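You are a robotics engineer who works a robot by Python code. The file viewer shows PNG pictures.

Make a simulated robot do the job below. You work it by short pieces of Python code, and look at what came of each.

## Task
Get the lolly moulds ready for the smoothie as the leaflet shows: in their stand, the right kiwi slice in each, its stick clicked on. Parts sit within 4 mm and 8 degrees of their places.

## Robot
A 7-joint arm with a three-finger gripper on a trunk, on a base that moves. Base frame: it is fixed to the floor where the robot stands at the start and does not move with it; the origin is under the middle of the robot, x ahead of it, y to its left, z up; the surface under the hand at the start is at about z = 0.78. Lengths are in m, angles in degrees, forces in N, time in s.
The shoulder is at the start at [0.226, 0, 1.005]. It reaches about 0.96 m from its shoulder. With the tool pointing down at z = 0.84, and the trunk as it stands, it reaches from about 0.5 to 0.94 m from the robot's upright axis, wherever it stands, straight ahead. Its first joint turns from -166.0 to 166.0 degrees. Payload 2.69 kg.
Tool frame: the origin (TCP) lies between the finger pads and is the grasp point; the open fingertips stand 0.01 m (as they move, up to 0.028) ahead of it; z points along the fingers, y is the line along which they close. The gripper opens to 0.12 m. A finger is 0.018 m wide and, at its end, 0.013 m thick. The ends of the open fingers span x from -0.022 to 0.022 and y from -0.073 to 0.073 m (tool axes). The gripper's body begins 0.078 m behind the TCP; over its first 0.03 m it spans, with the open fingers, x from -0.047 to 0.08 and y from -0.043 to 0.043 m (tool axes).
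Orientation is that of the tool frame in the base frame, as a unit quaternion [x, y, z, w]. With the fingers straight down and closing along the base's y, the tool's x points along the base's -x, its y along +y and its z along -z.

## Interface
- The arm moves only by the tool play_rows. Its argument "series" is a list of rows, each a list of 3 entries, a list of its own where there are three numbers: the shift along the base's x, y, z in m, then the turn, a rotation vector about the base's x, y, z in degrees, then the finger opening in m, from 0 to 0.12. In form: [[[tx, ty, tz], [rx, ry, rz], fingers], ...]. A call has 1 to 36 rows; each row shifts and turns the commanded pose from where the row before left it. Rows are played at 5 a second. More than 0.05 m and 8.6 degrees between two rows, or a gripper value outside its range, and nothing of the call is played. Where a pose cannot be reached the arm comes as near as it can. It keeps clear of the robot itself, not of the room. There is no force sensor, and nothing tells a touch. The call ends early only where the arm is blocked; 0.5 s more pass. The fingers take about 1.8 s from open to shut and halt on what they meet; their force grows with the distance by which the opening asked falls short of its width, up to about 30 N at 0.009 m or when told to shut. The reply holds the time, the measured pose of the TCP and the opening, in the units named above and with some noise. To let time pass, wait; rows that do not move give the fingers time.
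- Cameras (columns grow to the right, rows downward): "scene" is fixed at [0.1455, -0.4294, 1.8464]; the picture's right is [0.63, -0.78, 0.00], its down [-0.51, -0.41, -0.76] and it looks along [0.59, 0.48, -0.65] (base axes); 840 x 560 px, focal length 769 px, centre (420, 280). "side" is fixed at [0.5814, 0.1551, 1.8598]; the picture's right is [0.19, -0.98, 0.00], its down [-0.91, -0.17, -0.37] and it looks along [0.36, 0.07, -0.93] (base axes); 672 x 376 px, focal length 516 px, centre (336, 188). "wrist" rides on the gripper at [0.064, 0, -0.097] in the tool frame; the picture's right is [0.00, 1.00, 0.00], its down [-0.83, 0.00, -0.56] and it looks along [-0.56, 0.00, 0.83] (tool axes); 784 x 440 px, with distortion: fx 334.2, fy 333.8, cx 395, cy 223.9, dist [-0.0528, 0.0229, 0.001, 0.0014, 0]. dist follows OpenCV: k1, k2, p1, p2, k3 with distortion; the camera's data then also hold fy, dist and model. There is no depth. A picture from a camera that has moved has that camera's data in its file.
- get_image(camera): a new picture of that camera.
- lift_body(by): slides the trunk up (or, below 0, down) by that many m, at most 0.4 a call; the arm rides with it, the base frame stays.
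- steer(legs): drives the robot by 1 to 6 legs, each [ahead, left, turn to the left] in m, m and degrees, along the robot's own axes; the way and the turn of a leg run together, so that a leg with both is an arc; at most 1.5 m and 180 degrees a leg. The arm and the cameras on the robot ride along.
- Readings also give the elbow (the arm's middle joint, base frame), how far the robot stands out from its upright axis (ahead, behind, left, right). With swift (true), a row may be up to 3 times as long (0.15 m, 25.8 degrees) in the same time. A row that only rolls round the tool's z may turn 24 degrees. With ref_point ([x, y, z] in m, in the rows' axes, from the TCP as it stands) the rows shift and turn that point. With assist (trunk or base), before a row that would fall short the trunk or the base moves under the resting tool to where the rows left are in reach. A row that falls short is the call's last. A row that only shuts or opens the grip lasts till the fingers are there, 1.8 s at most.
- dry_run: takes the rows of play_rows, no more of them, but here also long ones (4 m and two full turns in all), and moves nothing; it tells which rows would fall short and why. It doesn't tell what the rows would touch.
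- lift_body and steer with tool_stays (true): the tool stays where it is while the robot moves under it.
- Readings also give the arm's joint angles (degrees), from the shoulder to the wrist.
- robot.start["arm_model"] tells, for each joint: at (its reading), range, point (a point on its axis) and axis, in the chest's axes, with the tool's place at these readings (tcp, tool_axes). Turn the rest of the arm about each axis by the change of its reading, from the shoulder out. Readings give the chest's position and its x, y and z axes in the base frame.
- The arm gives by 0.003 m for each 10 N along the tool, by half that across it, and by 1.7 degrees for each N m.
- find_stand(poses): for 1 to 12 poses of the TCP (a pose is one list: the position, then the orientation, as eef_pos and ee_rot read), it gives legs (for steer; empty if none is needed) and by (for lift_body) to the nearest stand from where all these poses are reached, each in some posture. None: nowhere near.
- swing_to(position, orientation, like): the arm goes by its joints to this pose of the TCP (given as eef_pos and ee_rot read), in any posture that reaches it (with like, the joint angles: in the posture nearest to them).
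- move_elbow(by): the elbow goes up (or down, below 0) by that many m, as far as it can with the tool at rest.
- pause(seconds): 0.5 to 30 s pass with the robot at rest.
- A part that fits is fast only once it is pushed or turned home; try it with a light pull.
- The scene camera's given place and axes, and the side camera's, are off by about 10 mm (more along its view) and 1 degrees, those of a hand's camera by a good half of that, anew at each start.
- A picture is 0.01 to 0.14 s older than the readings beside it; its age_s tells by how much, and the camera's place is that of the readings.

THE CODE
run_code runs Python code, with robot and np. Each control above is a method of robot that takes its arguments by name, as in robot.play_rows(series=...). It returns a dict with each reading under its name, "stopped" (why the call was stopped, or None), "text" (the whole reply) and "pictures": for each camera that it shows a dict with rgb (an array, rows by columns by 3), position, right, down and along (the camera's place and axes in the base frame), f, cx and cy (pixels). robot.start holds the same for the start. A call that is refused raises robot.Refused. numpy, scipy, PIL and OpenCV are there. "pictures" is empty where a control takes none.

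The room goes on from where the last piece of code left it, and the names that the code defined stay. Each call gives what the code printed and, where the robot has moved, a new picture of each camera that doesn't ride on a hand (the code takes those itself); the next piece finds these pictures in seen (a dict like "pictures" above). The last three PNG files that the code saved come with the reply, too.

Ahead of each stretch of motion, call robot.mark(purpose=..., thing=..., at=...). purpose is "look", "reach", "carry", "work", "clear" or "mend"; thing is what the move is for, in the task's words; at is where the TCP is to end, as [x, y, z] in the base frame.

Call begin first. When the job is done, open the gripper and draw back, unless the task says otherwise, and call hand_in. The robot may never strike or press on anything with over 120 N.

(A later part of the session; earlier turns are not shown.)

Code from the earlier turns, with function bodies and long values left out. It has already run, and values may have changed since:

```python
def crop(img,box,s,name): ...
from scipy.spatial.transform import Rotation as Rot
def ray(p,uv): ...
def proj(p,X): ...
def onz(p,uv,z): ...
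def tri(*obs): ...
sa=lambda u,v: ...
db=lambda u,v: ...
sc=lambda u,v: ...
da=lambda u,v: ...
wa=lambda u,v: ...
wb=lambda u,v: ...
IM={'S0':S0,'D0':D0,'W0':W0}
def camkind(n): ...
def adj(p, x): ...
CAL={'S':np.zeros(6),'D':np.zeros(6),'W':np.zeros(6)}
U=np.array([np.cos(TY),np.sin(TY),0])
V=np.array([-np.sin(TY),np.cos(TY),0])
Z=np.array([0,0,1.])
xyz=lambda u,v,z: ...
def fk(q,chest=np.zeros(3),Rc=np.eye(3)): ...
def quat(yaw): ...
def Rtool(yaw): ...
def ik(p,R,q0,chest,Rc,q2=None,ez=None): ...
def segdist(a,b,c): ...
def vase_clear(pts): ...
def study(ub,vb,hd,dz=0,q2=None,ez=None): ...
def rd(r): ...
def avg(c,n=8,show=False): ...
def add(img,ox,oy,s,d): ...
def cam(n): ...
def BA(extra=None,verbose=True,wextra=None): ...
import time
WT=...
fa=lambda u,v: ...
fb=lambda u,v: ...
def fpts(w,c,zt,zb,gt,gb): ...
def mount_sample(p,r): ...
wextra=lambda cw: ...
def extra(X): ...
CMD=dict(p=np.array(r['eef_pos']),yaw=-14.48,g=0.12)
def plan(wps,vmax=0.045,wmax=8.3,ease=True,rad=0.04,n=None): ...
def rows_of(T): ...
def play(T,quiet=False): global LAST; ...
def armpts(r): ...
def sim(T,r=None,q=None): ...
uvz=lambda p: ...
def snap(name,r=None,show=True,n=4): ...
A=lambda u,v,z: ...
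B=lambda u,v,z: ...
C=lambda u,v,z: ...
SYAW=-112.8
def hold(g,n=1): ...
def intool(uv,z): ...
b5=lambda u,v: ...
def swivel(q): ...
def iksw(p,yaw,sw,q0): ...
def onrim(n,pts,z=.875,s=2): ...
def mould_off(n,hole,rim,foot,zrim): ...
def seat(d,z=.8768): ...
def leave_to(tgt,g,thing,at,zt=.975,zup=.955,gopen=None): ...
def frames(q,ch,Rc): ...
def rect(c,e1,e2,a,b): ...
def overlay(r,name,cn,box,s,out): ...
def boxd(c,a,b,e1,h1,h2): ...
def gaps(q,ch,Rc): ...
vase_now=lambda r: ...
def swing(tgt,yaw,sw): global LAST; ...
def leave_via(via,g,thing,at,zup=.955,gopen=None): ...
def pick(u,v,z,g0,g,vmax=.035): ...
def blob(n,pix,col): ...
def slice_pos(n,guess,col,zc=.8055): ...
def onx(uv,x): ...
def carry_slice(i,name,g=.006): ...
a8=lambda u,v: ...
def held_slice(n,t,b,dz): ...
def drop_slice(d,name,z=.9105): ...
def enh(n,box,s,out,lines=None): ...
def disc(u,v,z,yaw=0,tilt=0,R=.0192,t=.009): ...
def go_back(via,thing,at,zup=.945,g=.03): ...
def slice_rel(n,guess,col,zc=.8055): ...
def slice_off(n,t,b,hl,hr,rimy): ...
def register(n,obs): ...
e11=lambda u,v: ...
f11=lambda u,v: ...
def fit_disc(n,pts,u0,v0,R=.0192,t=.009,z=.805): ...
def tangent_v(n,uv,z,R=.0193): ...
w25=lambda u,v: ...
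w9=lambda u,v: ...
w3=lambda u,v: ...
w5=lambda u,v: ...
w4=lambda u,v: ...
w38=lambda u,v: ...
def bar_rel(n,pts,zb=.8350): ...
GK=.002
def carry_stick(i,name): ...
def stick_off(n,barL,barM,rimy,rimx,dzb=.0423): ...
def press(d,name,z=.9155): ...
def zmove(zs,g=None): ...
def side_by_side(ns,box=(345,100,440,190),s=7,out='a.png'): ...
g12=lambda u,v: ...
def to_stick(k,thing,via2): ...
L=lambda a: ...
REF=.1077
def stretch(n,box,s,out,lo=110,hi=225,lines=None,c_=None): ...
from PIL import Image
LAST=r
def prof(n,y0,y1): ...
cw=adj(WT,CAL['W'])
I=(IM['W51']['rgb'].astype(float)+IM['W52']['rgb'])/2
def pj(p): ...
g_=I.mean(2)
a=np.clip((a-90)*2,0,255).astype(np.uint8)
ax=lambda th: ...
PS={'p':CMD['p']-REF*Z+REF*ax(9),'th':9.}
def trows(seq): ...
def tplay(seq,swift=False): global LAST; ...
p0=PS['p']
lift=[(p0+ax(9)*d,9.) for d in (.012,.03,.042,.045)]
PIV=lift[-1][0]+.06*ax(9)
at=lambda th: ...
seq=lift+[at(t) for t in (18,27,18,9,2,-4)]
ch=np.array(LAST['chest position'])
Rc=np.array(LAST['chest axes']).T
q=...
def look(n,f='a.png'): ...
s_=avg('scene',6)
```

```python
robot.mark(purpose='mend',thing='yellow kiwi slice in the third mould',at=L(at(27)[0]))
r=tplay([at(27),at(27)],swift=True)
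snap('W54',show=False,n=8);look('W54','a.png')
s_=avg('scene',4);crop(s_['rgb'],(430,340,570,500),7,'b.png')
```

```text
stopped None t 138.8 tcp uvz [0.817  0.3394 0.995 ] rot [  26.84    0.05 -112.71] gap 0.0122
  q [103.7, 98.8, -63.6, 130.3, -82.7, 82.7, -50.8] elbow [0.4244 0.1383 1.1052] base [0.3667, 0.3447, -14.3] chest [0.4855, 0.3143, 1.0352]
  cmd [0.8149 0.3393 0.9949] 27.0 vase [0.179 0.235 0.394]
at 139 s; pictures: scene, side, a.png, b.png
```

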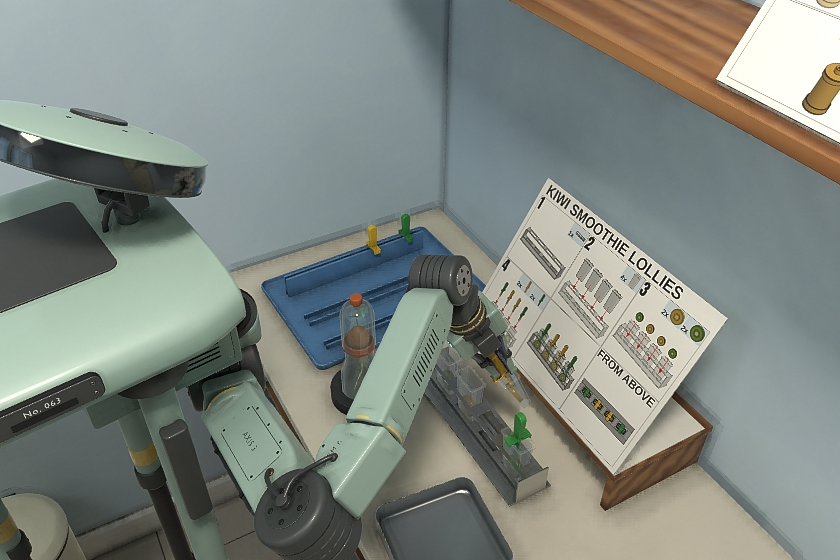

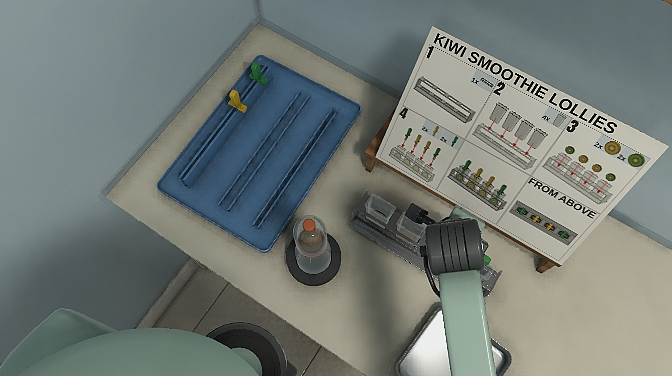

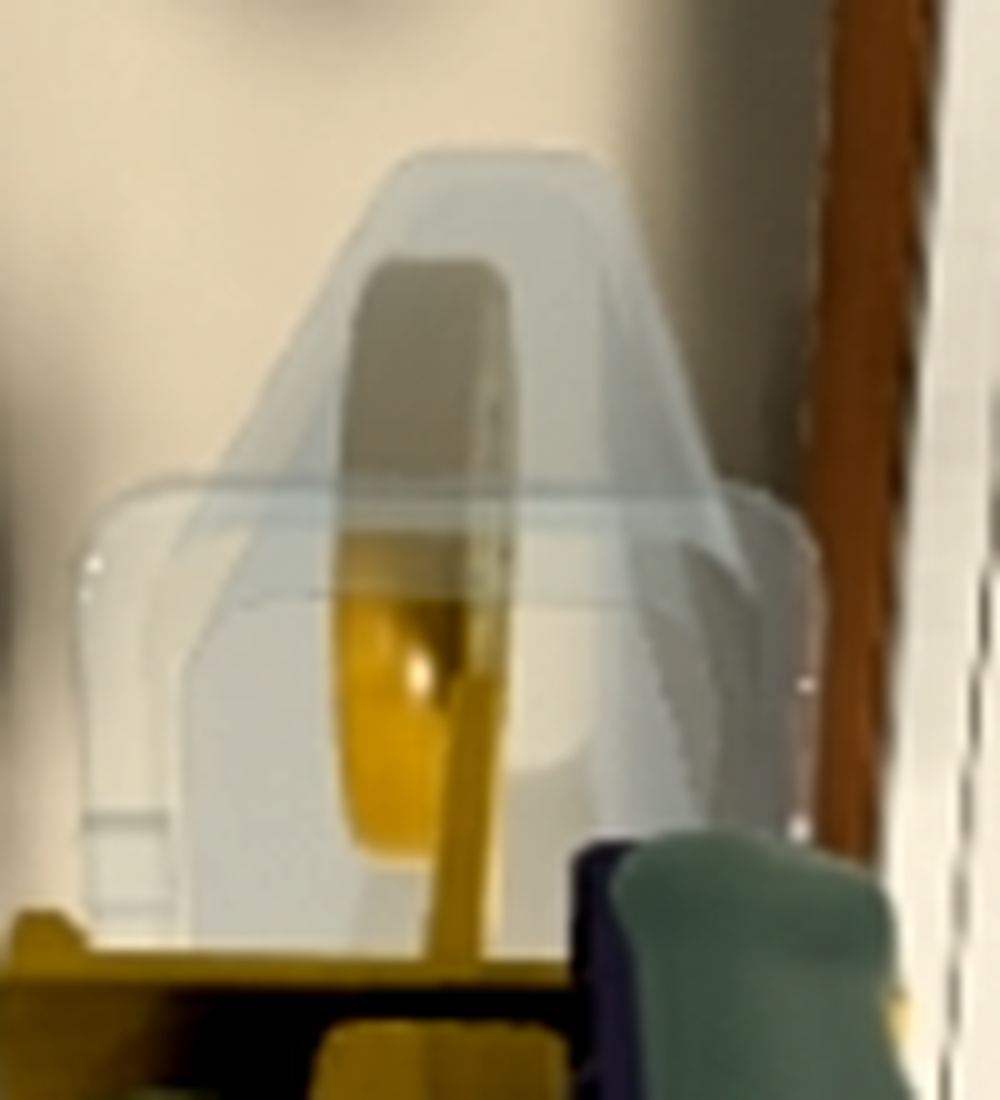

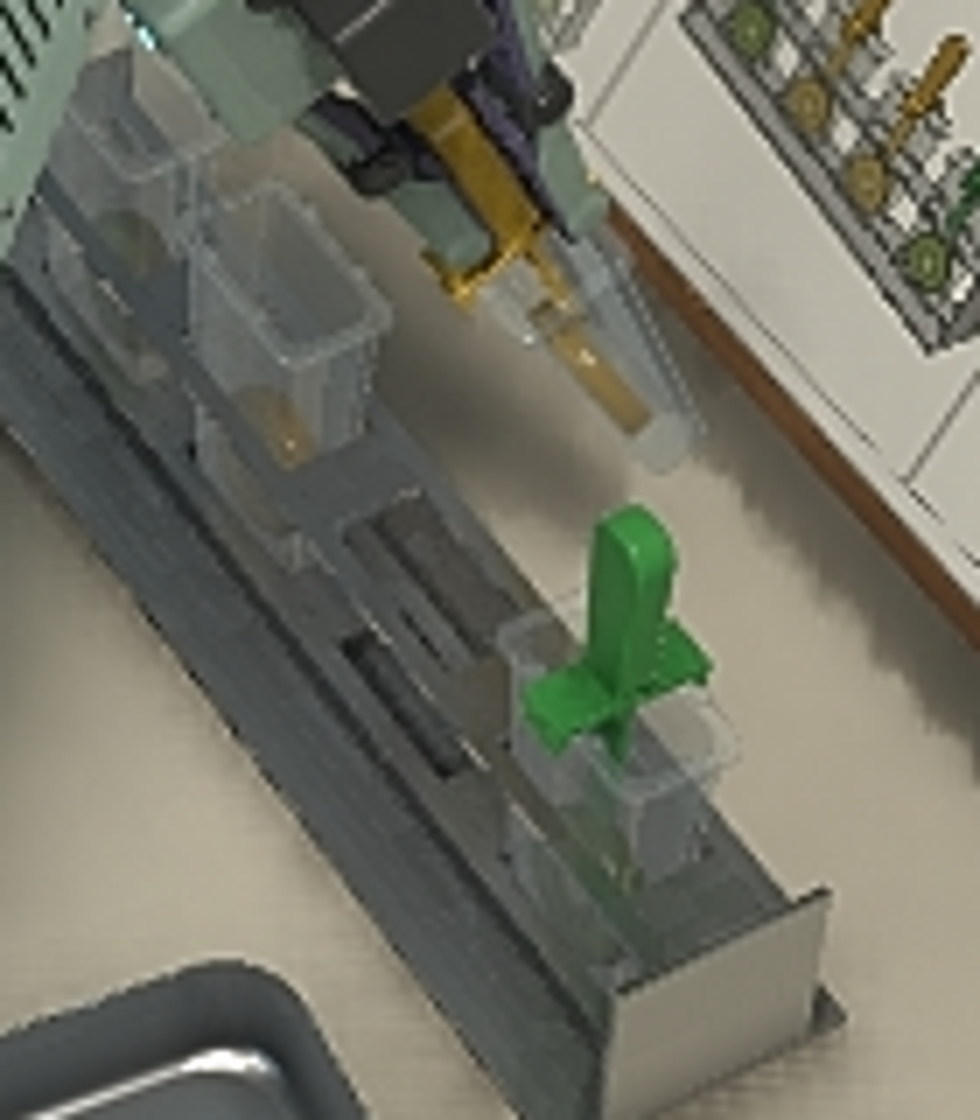

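```python
def simdisc(ths,x0,ph0,mu,T=.07,R=.17,tc=.004,dt=1e-4,tail=.5,th0=0.,hw=.0081,h=.0042,r=.0195):
    """ths: tilt after each row (deg, + = gravity toward -u); mu array; returns final x, phi and history"""
    mu=np.array(mu,float);n=len(mu);x=np.full(n,x0);ph=np.full(n,np.radians(ph0));z=r*np.cos(ph)+h*np.abs(np.sin(ph))-2e-5
    vx=np.zeros(n);vz=vx.copy();w=vx.copy();I=r*r/4+h*h/3
    tk=np.arange(len(ths)+1)*.2;ak=np.radians(np.r_[th0,ths]);th=ak[0];thd=0.;k=.3/tc**2;b=.45/tc;tp=np.radians(2.8);hist=[]
    sx=np.array([-1,1,-1,1,-1,1])[:,None]*h;sz=np.array([-1,-1,-1,-1,1,1])[:,None]*r
    nx=np.array([0,0,np.cos(tp),-np.cos(tp),np.cos(tp),-np.cos(tp)])[:,None];nz=np.array([1,1]+[np.sin(tp)]*4)[:,None];off=np.array([0,0,hw,hw,hw,hw])[:,None]
    s=np.zeros((6,n))
    for i in range(int((tk[-1]+tail)/dt)):
        t=i*dt;thdd=(np.interp(t,tk,ak)-th)/T**2-2*thd/T;thd+=thdd*dt;th+=thd*dt
        gx=-9.81*np.sin(th)-R*thdd;gz=-9.81*np.cos(th)-R*thd**2
        c_,s_=np.cos(ph),np.sin(ph);px=sx*c_+sz*s_;pz=-sx*s_+sz*c_
        d=(x+px)*nx+(z+pz)*nz+off;ux=vx+w*pz;uz=vz-w*px;vn=ux*nx+uz*nz;vt=ux*nz-uz*nx
        N=np.where(d<0,np.maximum(-k*d-b*vn,0),0);s=np.where(d<0,s+vt*dt,0);F=-k*s-b*vt;Fc=np.clip(F,-mu*N,mu*N);s=np.where(F!=Fc,-Fc/k,s)
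        fx=N*nx+Fc*nz;fz=N*nz-Fc*nx
        vx+=(fx.sum(0)+gx)*dt;vz+=(fz.sum(0)+gz)*dt;w+=((pz*fx-px*fz).sum(0)/I+thdd*0)*dt
        x+=vx*dt;z+=vz*dt;ph+=w*dt
        if i%2000==0: hist.append((round(t,1),round(np.degrees(th),1),(x*1000).round(1),np.degrees(ph).round(1)))
    return (x*1000).round(1),np.degrees(ph).round(1),hist
mus=[.17,.2,.23,.26,.3,.35,.4,.45,.5,.6,.8]
t0=time.time()
for T_ in (.05,.1):
  for tc in (.002,.006):
    a,b,_=simdisc([27,27],.0039,0,mus,T=T_,tc=tc,th0=9.,dt=2e-4);print('flick',T_,tc,a,b)
print(time.time()-t0)
```

```text
flick 0.05 0.002 [-4.9 -4.9 -4.9 -4.9 -2.3 -1.9 -1.7 -1.6 -1.5 -1.4 -1.3] [ -2.8  -2.7  -2.8  -2.8 -10.6 -11.8 -12.4 -12.8 -13.1 -13.5 -13.8]
flick 0.05 0.006 [-5.1 -5.  -5.  -4.7 -2.5 -2.1 -1.8 -1.7 -1.6 -1.4 -1.2] [ -2.8  -2.9  -3.1  -3.8 -10.5 -11.9 -12.7 -13.2 -13.5 -14.1 -14.8]
flick 0.1 0.002 [-4.9 -4.9 -4.9 -2.  -1.7 -1.6 -1.5 -1.4 -1.3 -1.3 -1.2] [ -2.8  -2.8  -2.8 -11.6 -12.4 -12.9 -13.2 -13.4 -13.6 -13.8 -14. ]
flick 0.1 0.006 [-5.  -5.  -4.4 -2.1 -1.8 -1.6 -1.5 -1.4 -1.3 -1.2 -1.3] [ -3.   -3.   -4.8 -11.9 -12.7 -13.4 -13.8 -14.  -14.3 -14.6 -14.4]
3.167050838470459
at 139 s; pictures: none, as the robot has not moved
```

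```python
def simv(TH,DX,x0,ph0,mu,T,tc=.004,dt=2.5e-4,tail=.6,hw=.0081,h=.0042,r=.0195):
    """TH,DX: (rows+1,n) tilt (deg) and u of the slice's place (m)"""
    n=TH.shape[1];x=np.zeros(n)+x0;ph=np.zeros(n)+np.radians(ph0);z=r*np.cos(ph)+h*np.abs(np.sin(ph))-2e-5
    vx=np.zeros(n);vz=vx.copy();w=vx.copy();I=r*r/4+h*h/3
    A=np.radians(TH);th=A[0].copy();thd=vx.copy();X=DX[0].copy();Xd=vx.copy();k=.3/tc**2;b=.45/tc;tp=np.radians(2.8);m=len(TH)-1
    sx=np.array([-1,1,-1,1,-1,1])[:,None]*h;sz=np.array([-1,-1,-1,-1,1,1])[:,None]*r
    nx=np.array([0,0,np.cos(tp),-np.cos(tp),np.cos(tp),-np.cos(tp)])[:,None];nz=np.array([1,1]+[np.sin(tp)]*4)[:,None];off=np.array([0,0,hw,hw,hw,hw])[:,None]
    s=np.zeros((6,n))
    for i in range(int((m*.2+tail)/dt)):
        f=min(i*dt/.2,m-1e-9);j=int(f);f-=j
        thdd=(A[j]*(1-f)+A[j+1]*f-th)/T**2-2*thd/T;thd+=thdd*dt;th+=thd*dt
        Xdd=(DX[j]*(1-f)+DX[j+1]*f-X)/T**2-2*Xd/T;Xd+=Xdd*dt;X+=Xd*dt
        ct_,st_=np.cos(th),np.sin(th);gx=-9.81*st_-Xdd*ct_;gz=-9.81*ct_+Xdd*st_
        c_,s_=np.cos(ph),np.sin(ph);px=sx*c_+sz*s_;pz=-sx*s_+sz*c_
        d=(x+px)*nx+(z+pz)*nz+off;ux=vx+w*pz;uz=vz-w*px;vn=ux*nx+uz*nz;vt=ux*nz-uz*nx
        N=np.where(d<0,np.maximum(-k*d-b*vn,0),0);s=np.where(d<0,s+vt*dt,0);F=-k*s-b*vt;Fc=np.clip(F,-mu*N,mu*N);s=np.where(F!=Fc,-Fc/k,s)
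        fx=N*nx+Fc*nz;fz=N*nz-Fc*nx
        vx+=(fx.sum(0)+gx)*dt;vz+=(fz.sum(0)+gz)*dt;w+=(pz*fx-px*fz).sum(0)/I*dt
        x+=vx*dt;z+=vz*dt;ph+=w*dt
    return x*1000,np.degrees(ph)
import itertools
def study2(cands,x0=-.0038,mus=(.165,.18,.2,.22,.24,.26,.28,.32),Ts=(.04,.07,.1)):
    m=max(len(c[0]) for c in cands.values());pad=lambda a:np.r_[a,[a[-1]]*(m-len(a))]
    G=list(itertools.product(cands,Ts,mus))
    TH=np.array([pad(cands[g[0]][0]) for g in G],float).T;DX=np.array([pad(cands[g[0]][1]) for g in G],float).T
    x,ph=simv(TH,DX,x0,0,np.array([g[2] for g in G]),np.array([g[1] for g in G]))
    x=x.reshape(len(cands),len(Ts),-1);ph=ph.reshape(x.shape)
    for i,nm in enumerate(cands):
        print(nm,'ok %.2f'%np.mean((abs(x[i])<3)&(abs(ph[i])<4)),' | '.join(' '.join(('%4.1f'%a)+('*' if abs(b)>4 else ' ') for a,b in zip(x[i,j],ph[i,j])) for j in range(len(Ts))))
C_={}
for th in (10.5,11.5,12.5,13.5,15): C_['tilt%4.1f'%th]=([0,-5,-9,-th,-th,-th,-6,0,0],[0]*9)
for th in (14,16,18): C_['peak%4.1f'%th]=([0,-5,-8,-8,-th,-8,-2,0,0],[0]*9)
for d in (.02,.03,.04,.05,.07): C_['jog %.2f'%d]=([0,-5,-8,-8,-8,-8,-4,0,0],[0,0,0,0,-d,-d,-d,-d,-d])
for d in (.05,.07,.1): C_['jo4 %.2f'%d]=([0,-4,-4,-4,-4,-4,-2,0,0],[0,0,0,0,-d,-d,-d,-d,-d])
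t0=time.time();study2(C_);print(time.time()-t0)
```

```text
tilt10.5 ok 0.08 -1.8   1.7*  1.5*  1.4*  1.4*  1.3*  1.3*  1.2* | -1.4   1.7*  1.6*  1.4*  1.4*  1.3*  1.3*  1.2* |  1.6*  1.7*  1.6*  1.4*  1.4*  1.3*  1.3*  1.2*
tilt11.5 ok 0.17 -2.4  -2.8   1.6*  1.5*  1.4*  1.4*  1.3*  1.3* | -1.7  -3.4   1.6*  1.5*  1.4*  1.4*  1.3*  1.3* | -1.1   1.7*  1.6*  1.5*  1.4*  1.4*  1.3*  1.3*
tilt12.5 ok 0.21 -1.6  -2.4   1.6*  1.5*  1.5*  1.4*  1.3*  1.3* | -1.8  -2.8   1.7*  1.5*  1.4*  1.4*  1.3*  1.3* | -2.7  -3.5   1.6*  1.5*  1.4*  1.4*  1.3*  1.3*
tilt13.5 ok 0.33 -1.2  -2.1  -1.8   1.6*  1.5*  1.4*  1.4*  1.3* | -1.8  -1.5  -2.5   1.6*  1.5*  1.4*  1.4*  1.3* | -1.5  -1.1   1.7*  1.5*  1.5*  1.4*  1.4*  1.3*
tilt15.0 ok 0.33 -0.6  -1.3  -1.8   1.6*  1.6*  1.5*  1.4*  1.3* | -0.7  -1.9  -2.6   1.6*  1.5*  1.5*  1.4*  1.3* | -1.2  -2.5  -4.0*  1.6*  1.5*  1.4*  1.4*  1.3*
peak14.0 ok 0.33 -0.8  -1.6  -2.1   1.6*  1.5*  1.5*  1.4*  1.3* | -1.3  -2.3  -2.4   1.6*  1.5*  1.4*  1.4*  1.3* | -1.4  -2.2   1.7*  1.5*  1.5*  1.4*  1.3*  1.3*
peak16.0 ok 0.33  3.9  -0.7  -1.6  -3.1   1.6*  1.5*  1.5*  1.4* | -0.7  -1.3  -2.1   1.7*  1.6*  1.5*  1.4*  1.3* | -1.4  -1.4  -1.3   1.6*  1.5*  1.4*  1.4*  1.3*
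peak18.0 ok 0.29  4.0   3.9  -1.3  -2.4   1.7*  1.6*  1.5*  1.4* |  3.9  -1.0  -2.2  -4.1*  1.6*  1.5*  1.5*  1.4* | -0.5  -1.8  -1.3   1.7*  1.6*  1.5*  1.4*  1.3*
jog 0.02 ok 0.17 -1.5  -2.3  -2.2   1.6*  1.5*  1.5*  1.4*  1.3* | -1.7  -4.1*  1.6*  1.5*  1.4*  1.4*  1.3*  1.3* |  1.7*  1.6*  1.5*  1.4*  1.4*  1.3*  1.3*  1.2*
jog 0.03 ok 0.38  1.8  -0.5  -1.5  -2.4  -3.0   1.7*  1.6*  1.5* | -1.1  -2.0  -1.2   1.6*  1.6*  1.5*  1.4*  1.3* | -2.4  -3.4   1.7*  1.5*  1.4*  1.4*  1.3*  1.3*
jog 0.04 ok 0.50  3.9   3.9   0.3  -0.8  -1.3  -1.7  -2.3   1.6* |  1.0  -0.7  -2.1  -2.3   1.7*  1.6*  1.5*  1.4* | -1.6  -1.4  -1.2   1.6*  1.5*  1.5*  1.4*  1.3*
jog 0.05 ok 0.54  3.9   3.9   3.9   1.7   0.3  -0.8  -1.2  -2.0  |  3.9   2.0  -0.8  -1.9  -1.6  -1.6   1.7*  1.5* | -0.2  -1.2  -2.7   1.3*  1.6*  1.6*  1.5*  1.4*
jog 0.07 ok 0.38  4.0   4.0   4.0   4.0   4.0   3.8   1.0  -1.2  |  4.0   4.0   3.9   0.6  -0.7  -1.3  -2.0  -4.1* |  4.0   3.7  -0.8  -1.4  -2.6   1.5*  1.7*  1.5*
jo4 0.05 ok 0.33  0.6  -1.7  -2.4  -3.2  -3.4  -3.4  -3.5  -3.6  | -2.1  -2.3  -2.6  -2.8  -3.0  -3.1  -3.2  -3.3  |  1.6*  1.5*  1.4*  1.4*  1.3*  1.3*  1.2*  1.2*
jo4 0.07 ok 0.46  3.6   3.7   3.3  -1.2  -2.5  -3.2  -3.4  -3.7  |  2.2  -0.7  -1.7  -2.6  -2.8  -3.0  -3.2  -3.3  | -1.7  -2.0  -2.4   1.6*  1.5*  1.4*  1.4*  1.3*
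jo4 0.10 ok 0.67 -3.9  -3.7  -0.8   0.5   1.2   1.6   1.8  -2.5  |  3.9   3.9   3.9   0.4  -1.6  -2.4  -2.8  -3.2  |  3.9   1.1  -1.4  -2.1  -2.4  -2.7  -2.8  -3.0 
2.9643263816833496
at 139 s; pictures: none, as the robot has not moved
```

```python
import functools
def study2(cands,x0=-.0038,mus=(.165,.18,.2,.22,.24,.26,.28,.32),Ts=(.04,.07,.1),tc=.0012,dt=1e-4,ph0=0):
    m=max(len(c[0]) for c in cands.values());pad=lambda a:np.r_[a,[a[-1]]*(m-len(a))]
    G=list(itertools.product(cands,Ts,mus))
    TH=np.array([pad(cands[g[0]][0]) for g in G],float).T;DX=np.array([pad(cands[g[0]][1]) for g in G],float).T
    x,ph=simv(TH,DX,x0,ph0,np.array([g[2] for g in G]),np.array([g[1] for g in G]),tc=tc,dt=dt)
    x=x.reshape(len(cands),len(Ts),-1);ph=ph.reshape(x.shape)
    for i,nm in enumerate(cands):
        print(nm,'ok %.2f'%np.mean((abs(x[i])<3)&(abs(ph[i])<4)),' | '.join(' '.join(('%4.1f'%a)+('*' if abs(b)>4 else ' ') for a,b in zip(x[i,j],ph[i,j])) for j in range(len(Ts))))
C_={}
for th in (9,10.5,11.5,12.5,13.5,15): C_['tilt%4.1f'%th]=([0,-5,-8,-th,-th,-th,-6,0,3,3],[0]*9)
for th in (14,16,18,20): C_['peak%4.1f'%th]=([0,-5,-8,-8,-th,-8,-2,0,3,3],[0]*9)
for d in (.02,.03,.04,.05,.07): C_['jog %.2f'%d]=([0,-5,-8,-8,-8,-8,-4,0,3,3],[0,0,0,0,-d,-d,-d,-d,-d])
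for d in (.05,.07,.1): C_['jo4 %.2f'%d]=([0,-4,-4,-4,-4,-4,-2,0,3,3],[0,0,0,0,-d,-d,-d,-d,-d])
t0=time.time();study2(C_)
study2({'flick':([9,27,27],[0,.053,.053])},x0=.0038);print(time.time()-t0)
```

```text
tilt 9.0 ok 0.00 -3.8  -3.8  -3.8  -3.8  -3.8  -3.8  -3.8  -3.8  | -3.8  -3.8  -3.8  -3.8  -3.8  -3.8  -3.8  -3.8  | -3.8  -3.8  -3.8  -3.8  -3.8  -3.8  -3.8  -3.8 
tilt10.5 ok 0.08  3.9   0.4  -3.8  -3.8  -3.8  -3.8  -3.8  -3.8  |  3.9  -1.7  -3.8  -3.8  -3.8  -3.8  -3.8  -3.8  |  3.9  -3.3  -3.8  -3.8  -3.8  -3.8  -3.8  -3.8 
tilt11.5 ok 0.04  3.9   3.9  -1.9  -3.8  -3.8  -3.8  -3.8  -3.8  |  3.9   3.9  -3.2  -3.8  -3.8  -3.8  -3.8  -3.8  |  3.9   3.9  -3.8  -3.8  -3.8  -3.8  -3.8  -3.8 
tilt12.5 ok 0.00  3.9   3.9   3.9  -3.2  -3.4  -3.6  -3.7  -3.8  |  3.9   3.9   3.9  -3.2  -3.4  -3.5  -3.6  -3.7  |  3.9   3.9   3.9  -3.3  -3.5  -3.6  -3.7  -3.8 
tilt13.5 ok 0.12  3.9   3.9   3.9  -2.7  -3.1  -3.3  -3.4  -3.6  |  3.9   3.9   3.9  -2.7  -3.1  -3.3  -3.4  -3.6  |  3.9   3.9   3.9  -2.8  -3.1  -3.3  -3.4  -3.6 
tilt15.0 ok 0.38  3.9   3.9   3.9  -1.8  -2.4  -2.8  -3.1  -3.4  |  3.9   3.9   3.9  -2.0  -2.6  -3.0  -3.2  -3.4  |  3.9   3.9   3.9  -2.1  -2.7  -3.0  -3.2  -3.4 
peak14.0 ok 0.12  3.9   3.9   0.8  -3.9  -3.9  -3.9  -3.9  -3.9  |  3.9   3.9  -2.5  -3.8  -3.8  -3.8  -3.8  -3.8  |  3.9   1.8  -3.8  -3.8  -3.8  -3.8  -3.8  -3.8 
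peak16.0 ok 0.12  3.9   3.9   3.9  -2.5  -2.9  -3.2  -3.3  -3.5  |  3.9   3.9   3.9  -3.1  -3.3  -3.5  -3.6  -3.7  |  3.9   3.9   0.5  -3.9  -3.9  -3.9  -3.9  -3.9 
peak18.0 ok 0.33  3.9   3.9   3.9  -0.9  -1.8  -2.4  -2.8  -3.2  |  3.9   3.9   3.9  -2.0  -2.5  -2.9  -3.1  -3.4  |  3.9   3.9   3.9  -2.7  -3.1  -3.3  -3.4  -3.6 
peak20.0 ok 0.50  3.9   3.9   3.9   0.8  -0.7  -1.5  -2.1  -2.8  |  3.9   3.9   3.9  -0.8  -1.7  -2.3  -2.7  -3.1  |  3.9   3.9   3.9  -1.9  -2.5  -2.8  -3.1  -3.3 
jog 0.02 ok 0.17  3.9   1.8  -1.7  -3.9  -3.9  -3.9  -3.9  -3.9  |  0.9  -2.6  -3.8  -3.8  -3.8  -3.8  -3.8  -3.8  | -3.2  -3.8  -3.8  -3.8  -3.8  -3.8  -3.8  -3.8 
jog 0.03 ok 0.17  3.9   3.9   3.9  -3.3  -3.5  -3.6  -3.6  -3.7  |  3.9   2.8  -1.8  -3.9  -3.9  -3.9  -3.9  -3.9  |  1.2  -2.8  -3.8  -3.8  -3.8  -3.8  -3.8  -3.8 
jog 0.04 ok 0.21  3.8   3.9   3.9  -0.5  -1.7  -2.3  -2.4  -3.1  |  3.9   3.9   3.4  -3.2  -3.4  -3.5  -3.6  -3.7  |  3.9   1.4  -3.0  -3.8  -3.8  -3.8  -3.8  -3.8 
jog 0.05 ok 0.33  3.7   3.9   3.9   3.7   0.5  -0.3  -0.9  -1.9  |  3.9   3.9   3.9  -2.1  -2.6  -2.9  -3.2  -3.4  |  3.9   3.9   0.4  -3.9  -3.9  -3.9  -3.9  -3.9 
jog 0.07 ok 0.42  3.9   3.9   3.9   3.9   3.9   3.2   0.8  -1.3  |  3.9   3.9   3.9   1.2  -0.2  -1.0  -1.7  -2.7  |  3.9   3.9   3.9  -1.8  -2.4  -2.8  -3.0  -3.3 
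jo4 0.05 ok 0.08  3.4   3.9   3.9  -3.9  -3.9  -3.9  -3.9  -3.9  |  0.6  -2.0  -3.7  -3.8  -3.8  -3.8  -3.8  -3.8  | -3.8  -3.8  -3.8  -3.8  -3.8  -3.8  -3.8  -3.8 
jo4 0.07 ok 0.21 -1.0  -0.2   3.9  -1.6  -3.9  -3.9  -3.9  -3.9  |  3.7   3.9   3.1  -3.6  -3.6  -3.6  -3.7  -3.7  |  1.0  -2.1  -3.8  -3.8  -3.8  -3.8  -3.8  -3.8 
jo4 0.10 ok 0.42 -3.8  -3.9  -1.7  -0.2   0.5   1.3   0.5  -3.6  |  2.2   3.9   3.9  -1.0  -2.3  -3.0  -3.3  -3.6  |  3.8   3.9   3.9  -2.8  -3.0  -3.1  -3.3  -3.4 
flick ok 0.00 -4.9  -4.9  -4.9  -4.9  -4.9  -4.9  -3.2* -2.4* | -4.9  -4.9  -4.9  -4.9  -4.9  -2.5* -2.2* -1.9* | -4.9  -4.9  -4.9  -4.9  -2.3* -2.1* -1.9* -1.7*
16.71095061302185
at 139 s; pictures: none, as the robot has not moved
```

```python
RS=.111
sl=lambda u,th,z=.879:(xyz(u,.3393,z)+RS*ax(th),float(th))
print(uvz(PS['p']-RS*ax(27)))
back=[sl(.857,22,.892),sl(.842,14,.885),sl(.827,6,.880),sl(.817,-1),sl(.813,-5),sl(.812,-6)]
nod=[sl(.812,-14.3),sl(.812,-6)]
t=robot.dry_run(series=trows(back+nod))['text'];print(t);assert 'every row' in t
robot.mark(purpose='mend',thing='yellow kiwi slice in the third mould',at=L(back[-1][0]))
r=tplay(back);snap('W55',show=False,n=6);look('W55','a.png')
```

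```text
[0.8653 0.3393 0.896 ]
every row is in reach
stopped None t 140.4 tcp uvz [0.8244 0.3399 0.9887] rot [  -6.01   -0.14 -112.87] gap 0.0122
  q [85.5, 108.5, -75.2, 106.0, -64.6, 103.4, -56.2] elbow [0.5359 0.1735 1.1574] base [0.3666, 0.3447, -14.3] chest [0.4858, 0.3144, 1.0352]
  cmd [0.8236 0.3393 0.9894] -6.0 vase [0.177 0.284 0.337]
at 140 s; pictures: scene, side, a.png
```

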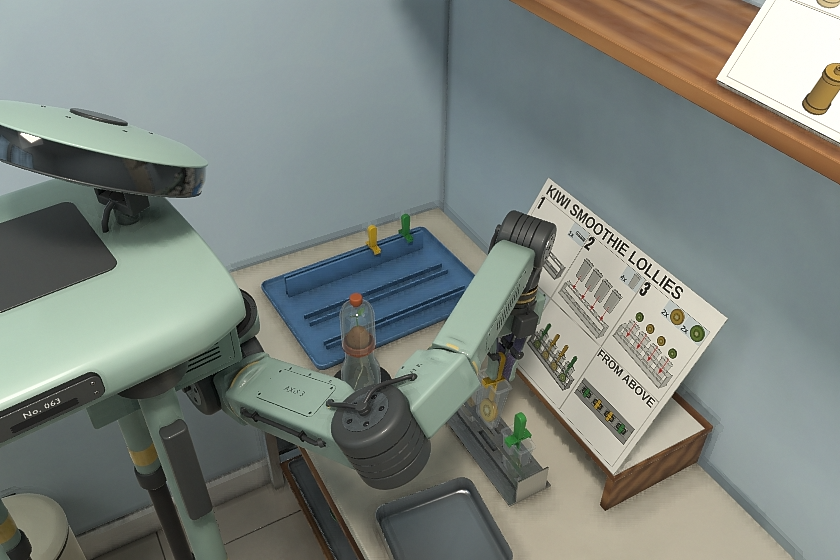

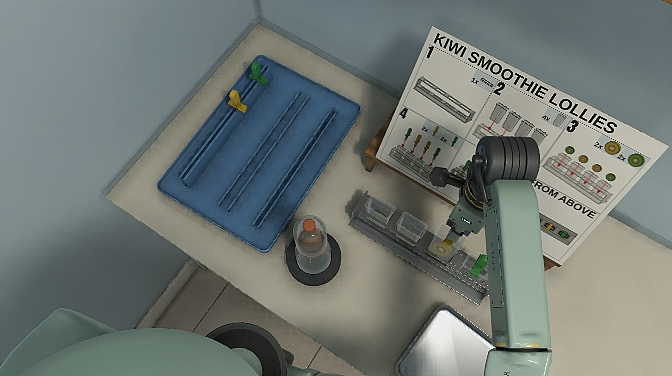

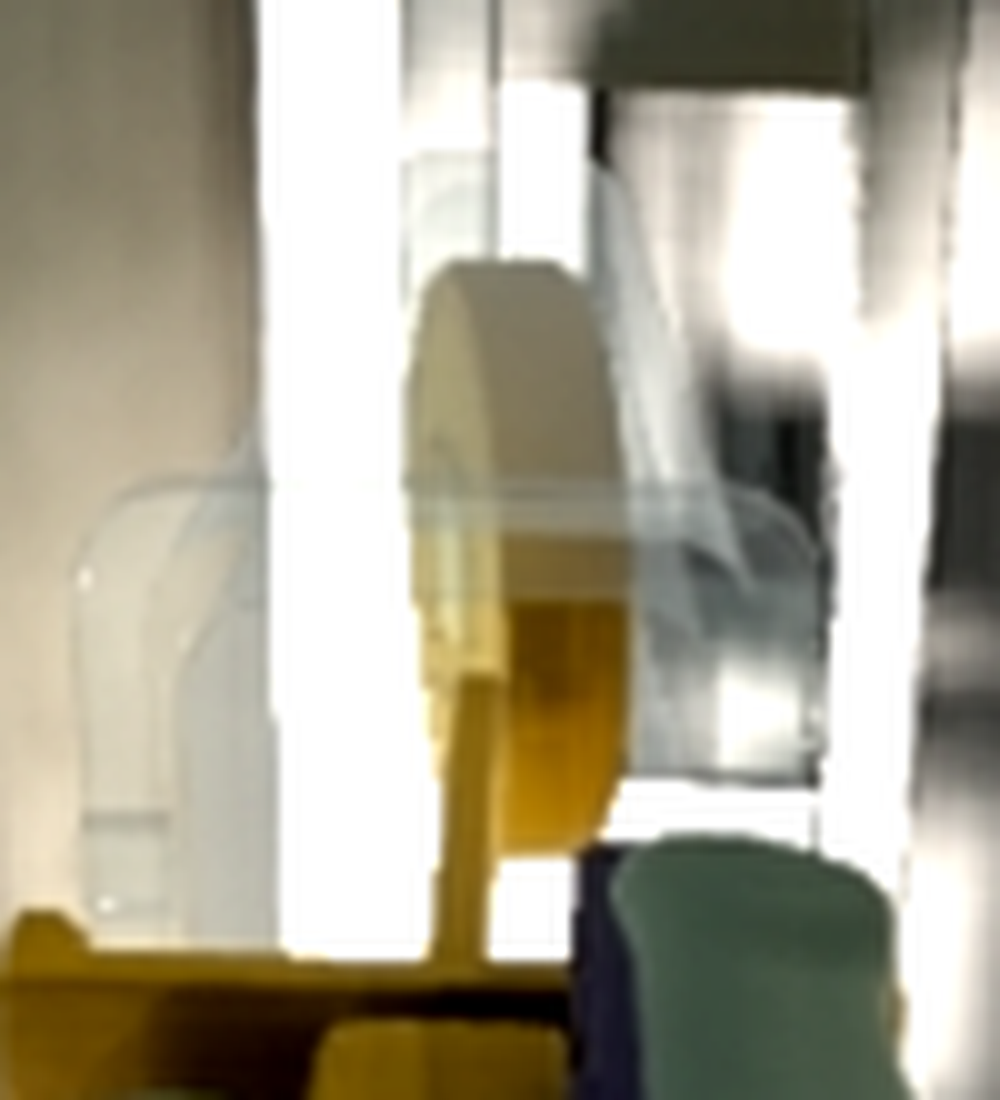

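```python
seq=[sl(.815,-4,.878),sl(.819,-1.5,.876),sl(.8208,0,.875)]
robot.mark(purpose='mend',thing='yellow kiwi slice in the third mould',at=L(seq[-1][0]))
r=tplay(seq);time.sleep(.3);snap('W56',show=False,n=6);look('W56','a.png')
```

```text
stopped None t 141.3 tcp uvz [0.821  0.3396 0.9863] rot [   0.13    0.19 -112.75] gap 0.0122
  q [89.4, 107.0, -72.7, 111.2, -67.5, 99.0, -55.1] elbow [0.5091 0.163  1.1525] base [0.3666, 0.3447, -14.3] chest [0.4855, 0.3143, 1.0352]
  cmd [0.8208 0.3393 0.986 ] 0.0 vase [0.177 0.274 0.349]
at 141 s; pictures: scene, side, a.png
```

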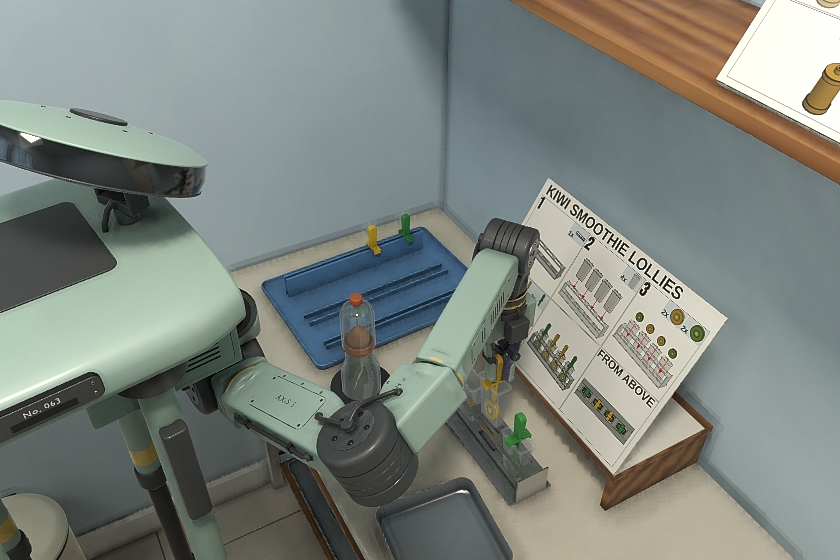

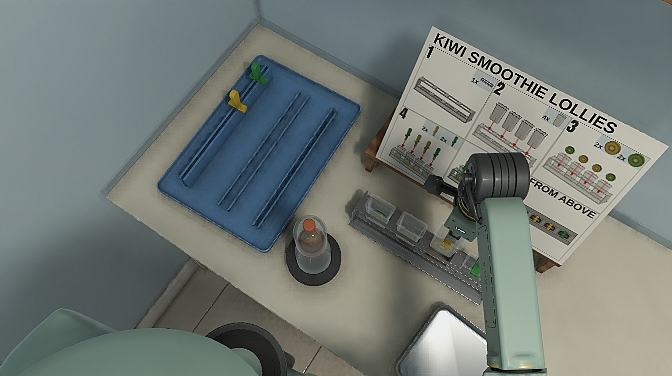

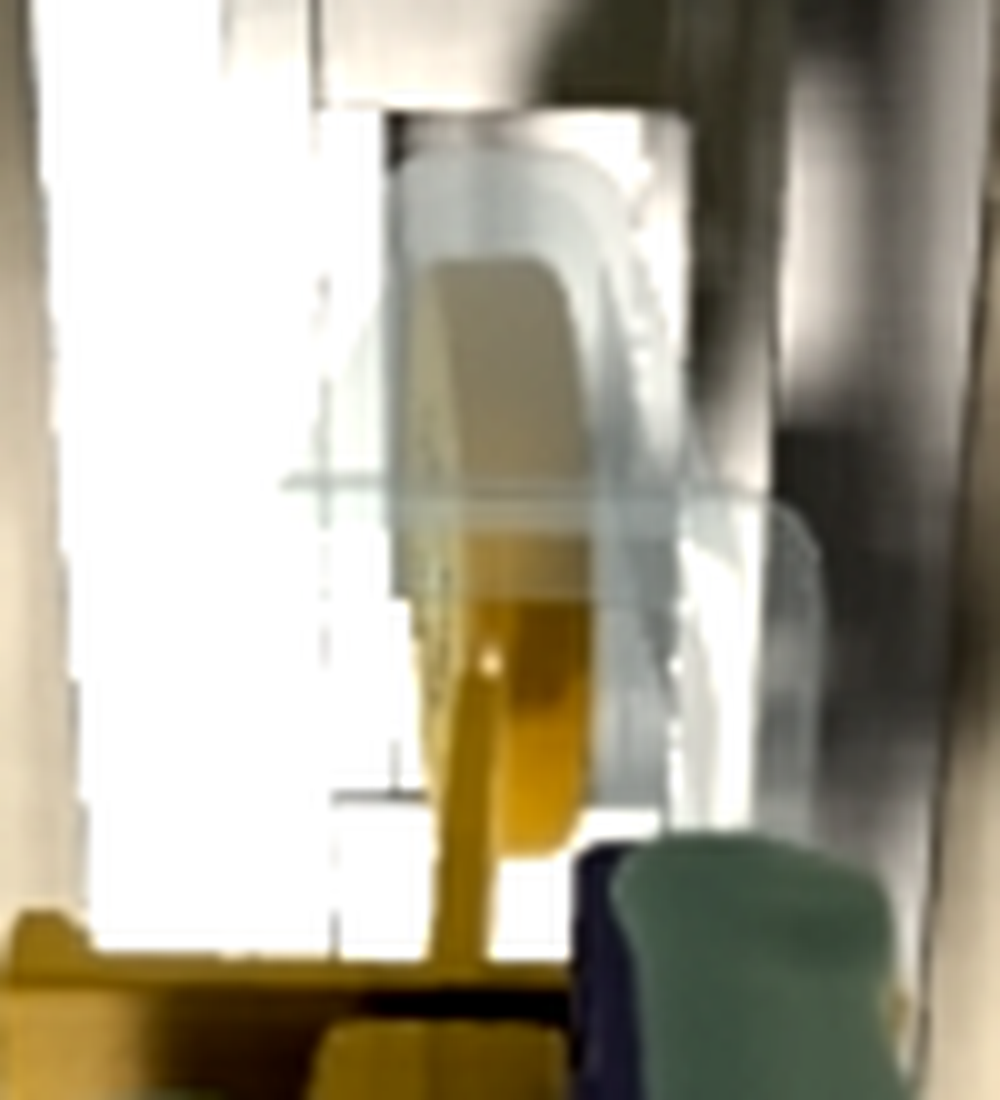

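```python
r=robot.pause(seconds=.5);LAST=r
fr=[]
for i in range(6):
    fr.append(robot.get_image(camera='wrist')['pictures']['wrist']['rgb'][95:175,365:415]);time.sleep(.07)
Image.fromarray(np.hstack(fr)).resize((6*50*6,80*6),Image.LANCZOS).save('b.png')
snap('W57',show=False,n=8);look('W57','a.png')
```

```text
at 142 s; pictures: scene, side, b.png, a.png
```

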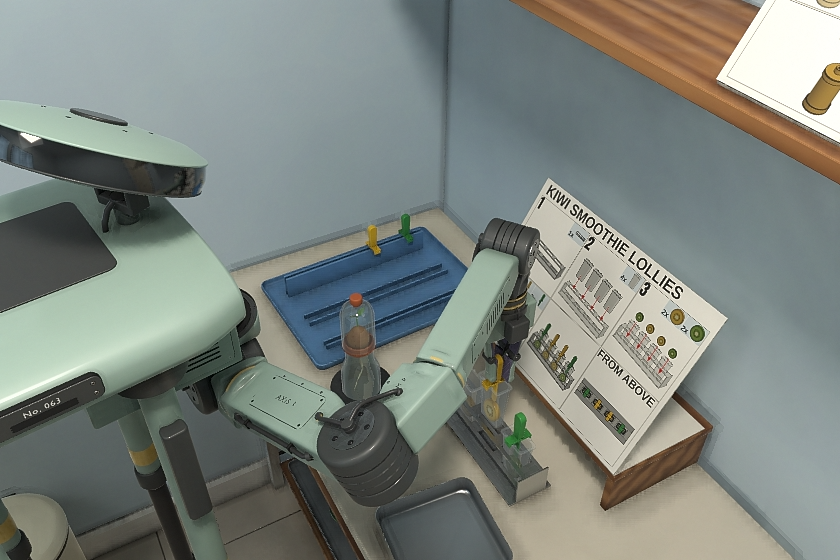

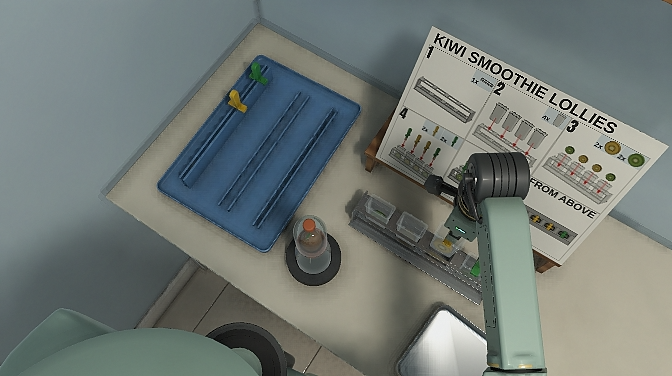

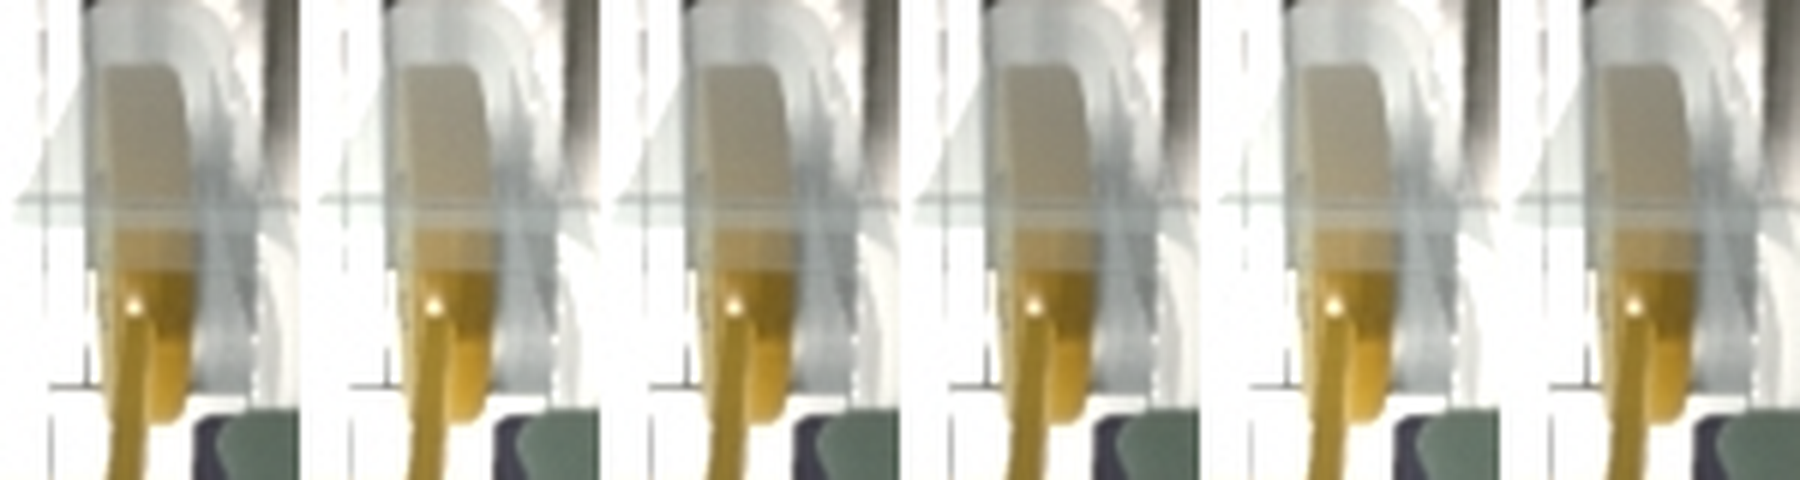

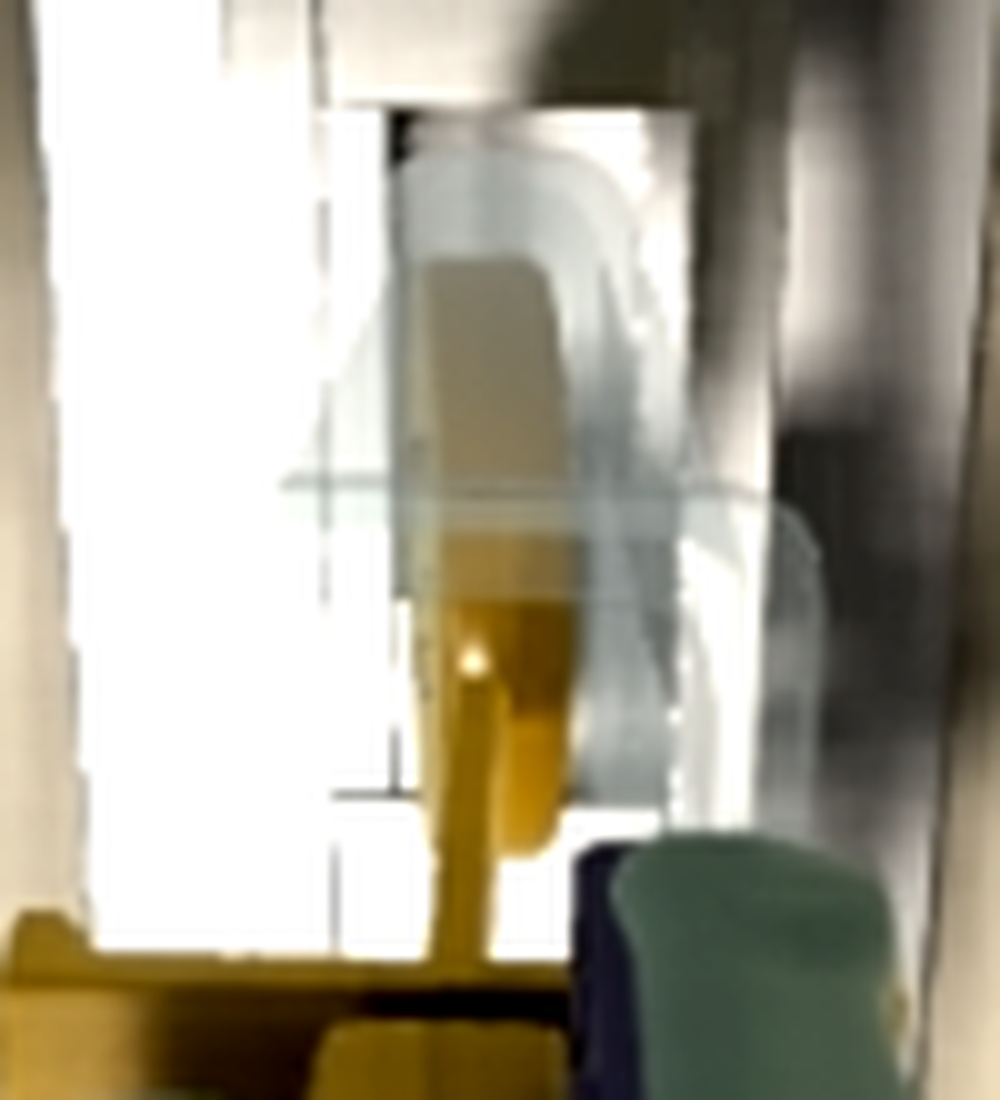

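```python
r=robot.pause(seconds=1.);LAST=r;rd(r)
snap('W58',show=False,n=8);look('W58','a.png')
for n in ('W53','W54','W55','W56','W57','W58'):
    a=IM[n]['rgb'][142:146,370:410].astype(float).mean(0);print(n,(a[:,2]).round(0).astype(int).tolist())
c_=cam('W58')
for p_ in ((315,108),(693,112),(330,797),(665,808)): print(uvz(onz(c_,(340+p_[0]/10-.5,80+p_[1]/10-.5),.84)))
for p_ in ((400,152),(610,155)): print('foot',uvz(onz(c_,(340+p_[0]/10-.5,80+p_[1]/10-.5),.986-.136)))
```

```text
stopped None t 142.9 tcp uvz [0.8212 0.3394 0.9861] rot [  -0.03    0.16 -112.91] gap 0.0122
  q [89.4, 107.0, -72.7, 111.2, -67.4, 99.1, -55.2] elbow [0.5091 0.163  1.1525] base [0.3667, 0.3447, -14.3] chest [0.4857, 0.3143, 1.0352]
W53 [209, 208, 206, 194, 174, 172, 170, 168, 160, 173, 255, 255, 246, 166, 140, 142, 140, 134, 138, 132, 81, 61, 54, 59, 76, 77, 66, 54, 43, 36, 37, 48, 73, 110, 126, 120, 118, 139, 166, 152]
W54 [180, 177, 164, 106, 64, 58, 58, 64, 72, 61, 60, 69, 58, 38, 27, 24, 54, 96, 101, 95, 112, 168, 184, 185, 184, 183, 182, 180, 180, 177, 174, 172, 166, 161, 152, 140, 135, 134, 135, 134]
W55 [255, 255, 255, 255, 255, 255, 255, 255, 254, 253, 246, 227, 155, 133, 140, 148, 128, 121, 126, 118, 90, 46, 34, 32, 30, 29, 31, 38, 36, 35, 40, 48, 76, 131, 150, 137, 135, 136, 142, 145]
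W56 [255, 255, 224, 254, 255, 255, 255, 254, 254, 251, 246, 165, 129, 132, 116, 130, 101, 76, 80, 80, 59, 40, 29, 30, 31, 32, 35, 44, 58, 116, 158, 166, 166, 164, 155, 138, 136, 168, 205, 204]
W57 [255, 255, 238, 253, 255, 255, 255, 255, 254, 212, 232, 155, 134, 126, 96, 94, 104, 112, 83, 50, 40, 35, 30, 32, 34, 40, 52, 81, 117, 148, 161, 160, 160, 159, 150, 134, 129, 155, 202, 202]
W58 [255, 255, 238, 255, 255, 255, 255, 255, 255, 209, 232, 154, 133, 125, 95, 92, 102, 112, 83, 50, 40, 34, 29, 32, 34, 40, 52, 80, 116, 146, 160, 160, 159, 158, 149, 132, 128, 156, 206, 201]
[0.8077 0.3666 0.84  ]
[0.8345 0.3668 0.84  ]
[0.8079 0.3142 0.84  ]
[0.8344 0.3138 0.84  ]
foot [0.8142 0.3659 0.85  ]
foot [0.8286 0.3659 0.85  ]
at 143 s; pictures: scene, side, a.png
```

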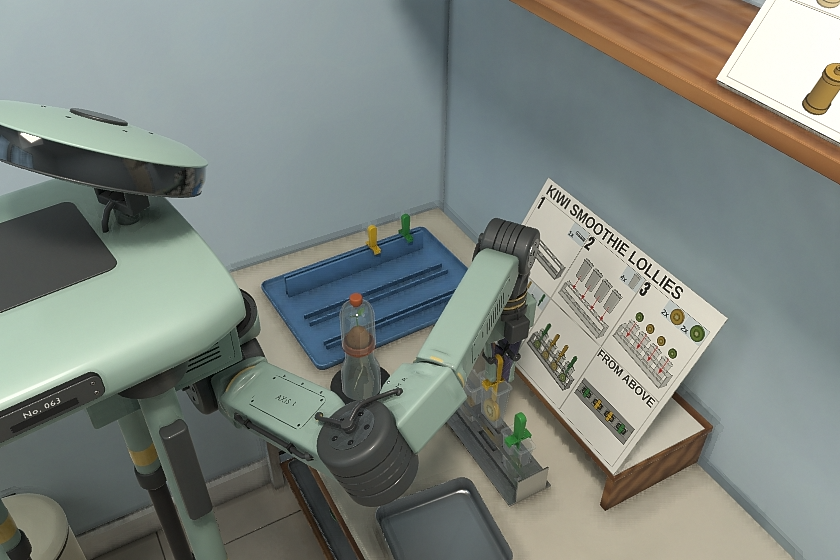

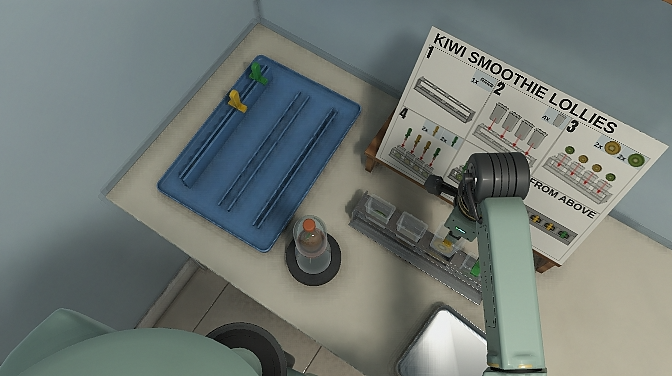

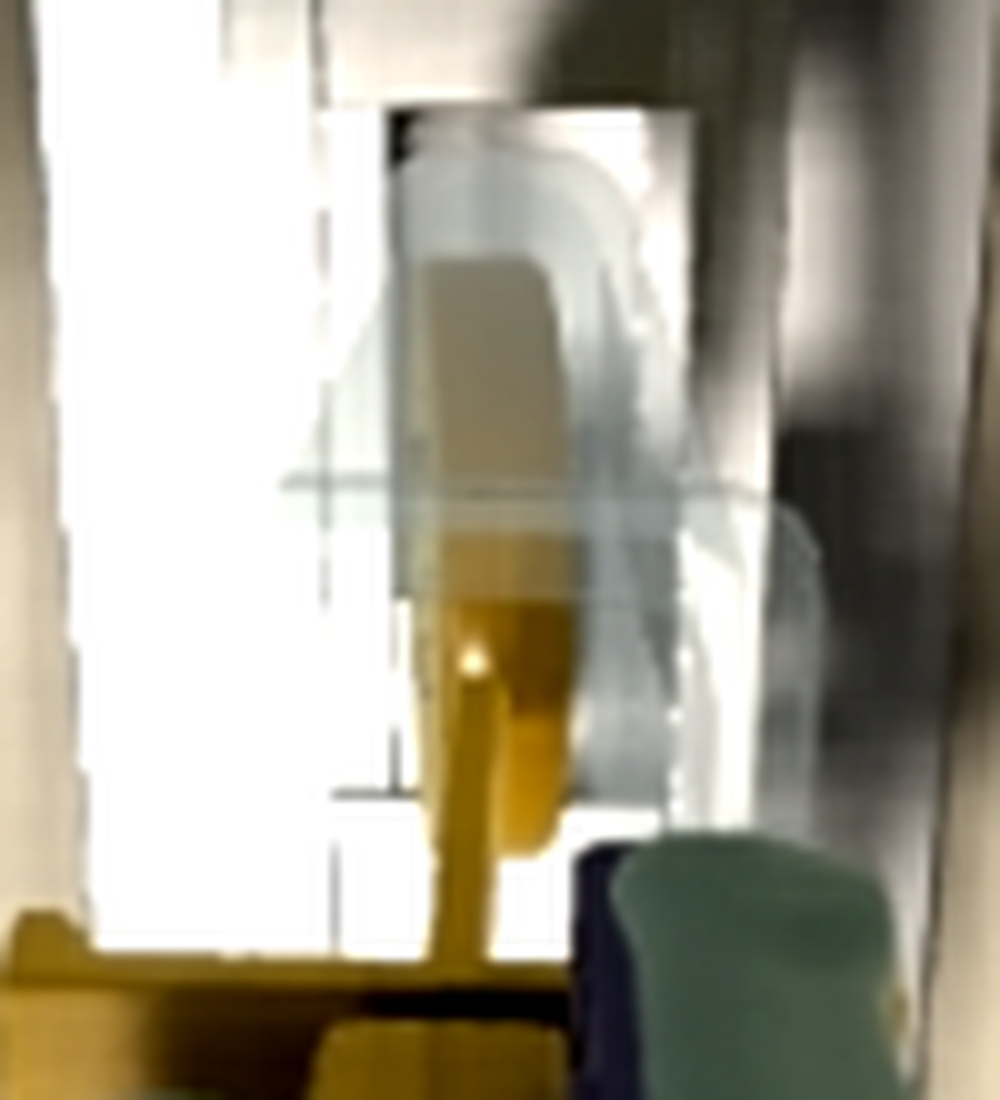

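```python
CMD.update(p=PS['p'].copy(),yaw=SYAW,g=GK)
robot.mark(purpose='carry',thing='third lolly mould with its yellow stick',at=L(xyz(.8209,.3392,.9207)))
T=np.array([np.r_[xyz(.8209,.3392,z_),SYAW,GK] for z_ in (.978,.965,.95,.938,.929,.9235,.9207)])
r=play(T)
snap('W59',show=False,n=6);look('W59','a.png')
s_=avg('scene',4);crop(s_['rgb'],(430,350,570,510),7,'b.png')
```

```text
stopped None t 144.6 tcp uvz [0.8215 0.3388 0.923 ] rot [  -0.1     0.06 -112.84] gap 0.0122
  q [89.7, 102.7, -79.0, 115.5, -73.8, 94.3, -53.8] elbow [0.5151 0.1525 1.1222] base [0.3666, 0.3447, -14.3] chest [0.4853, 0.3144, 1.0354]
  cmd [0.8209 0.3392 0.9207] -112.8 err mm [ 0.6 -0.4  2.3] vase [0.229 0.273 0.226] rows 7
at 145 s; pictures: scene, side, a.png, b.png
```

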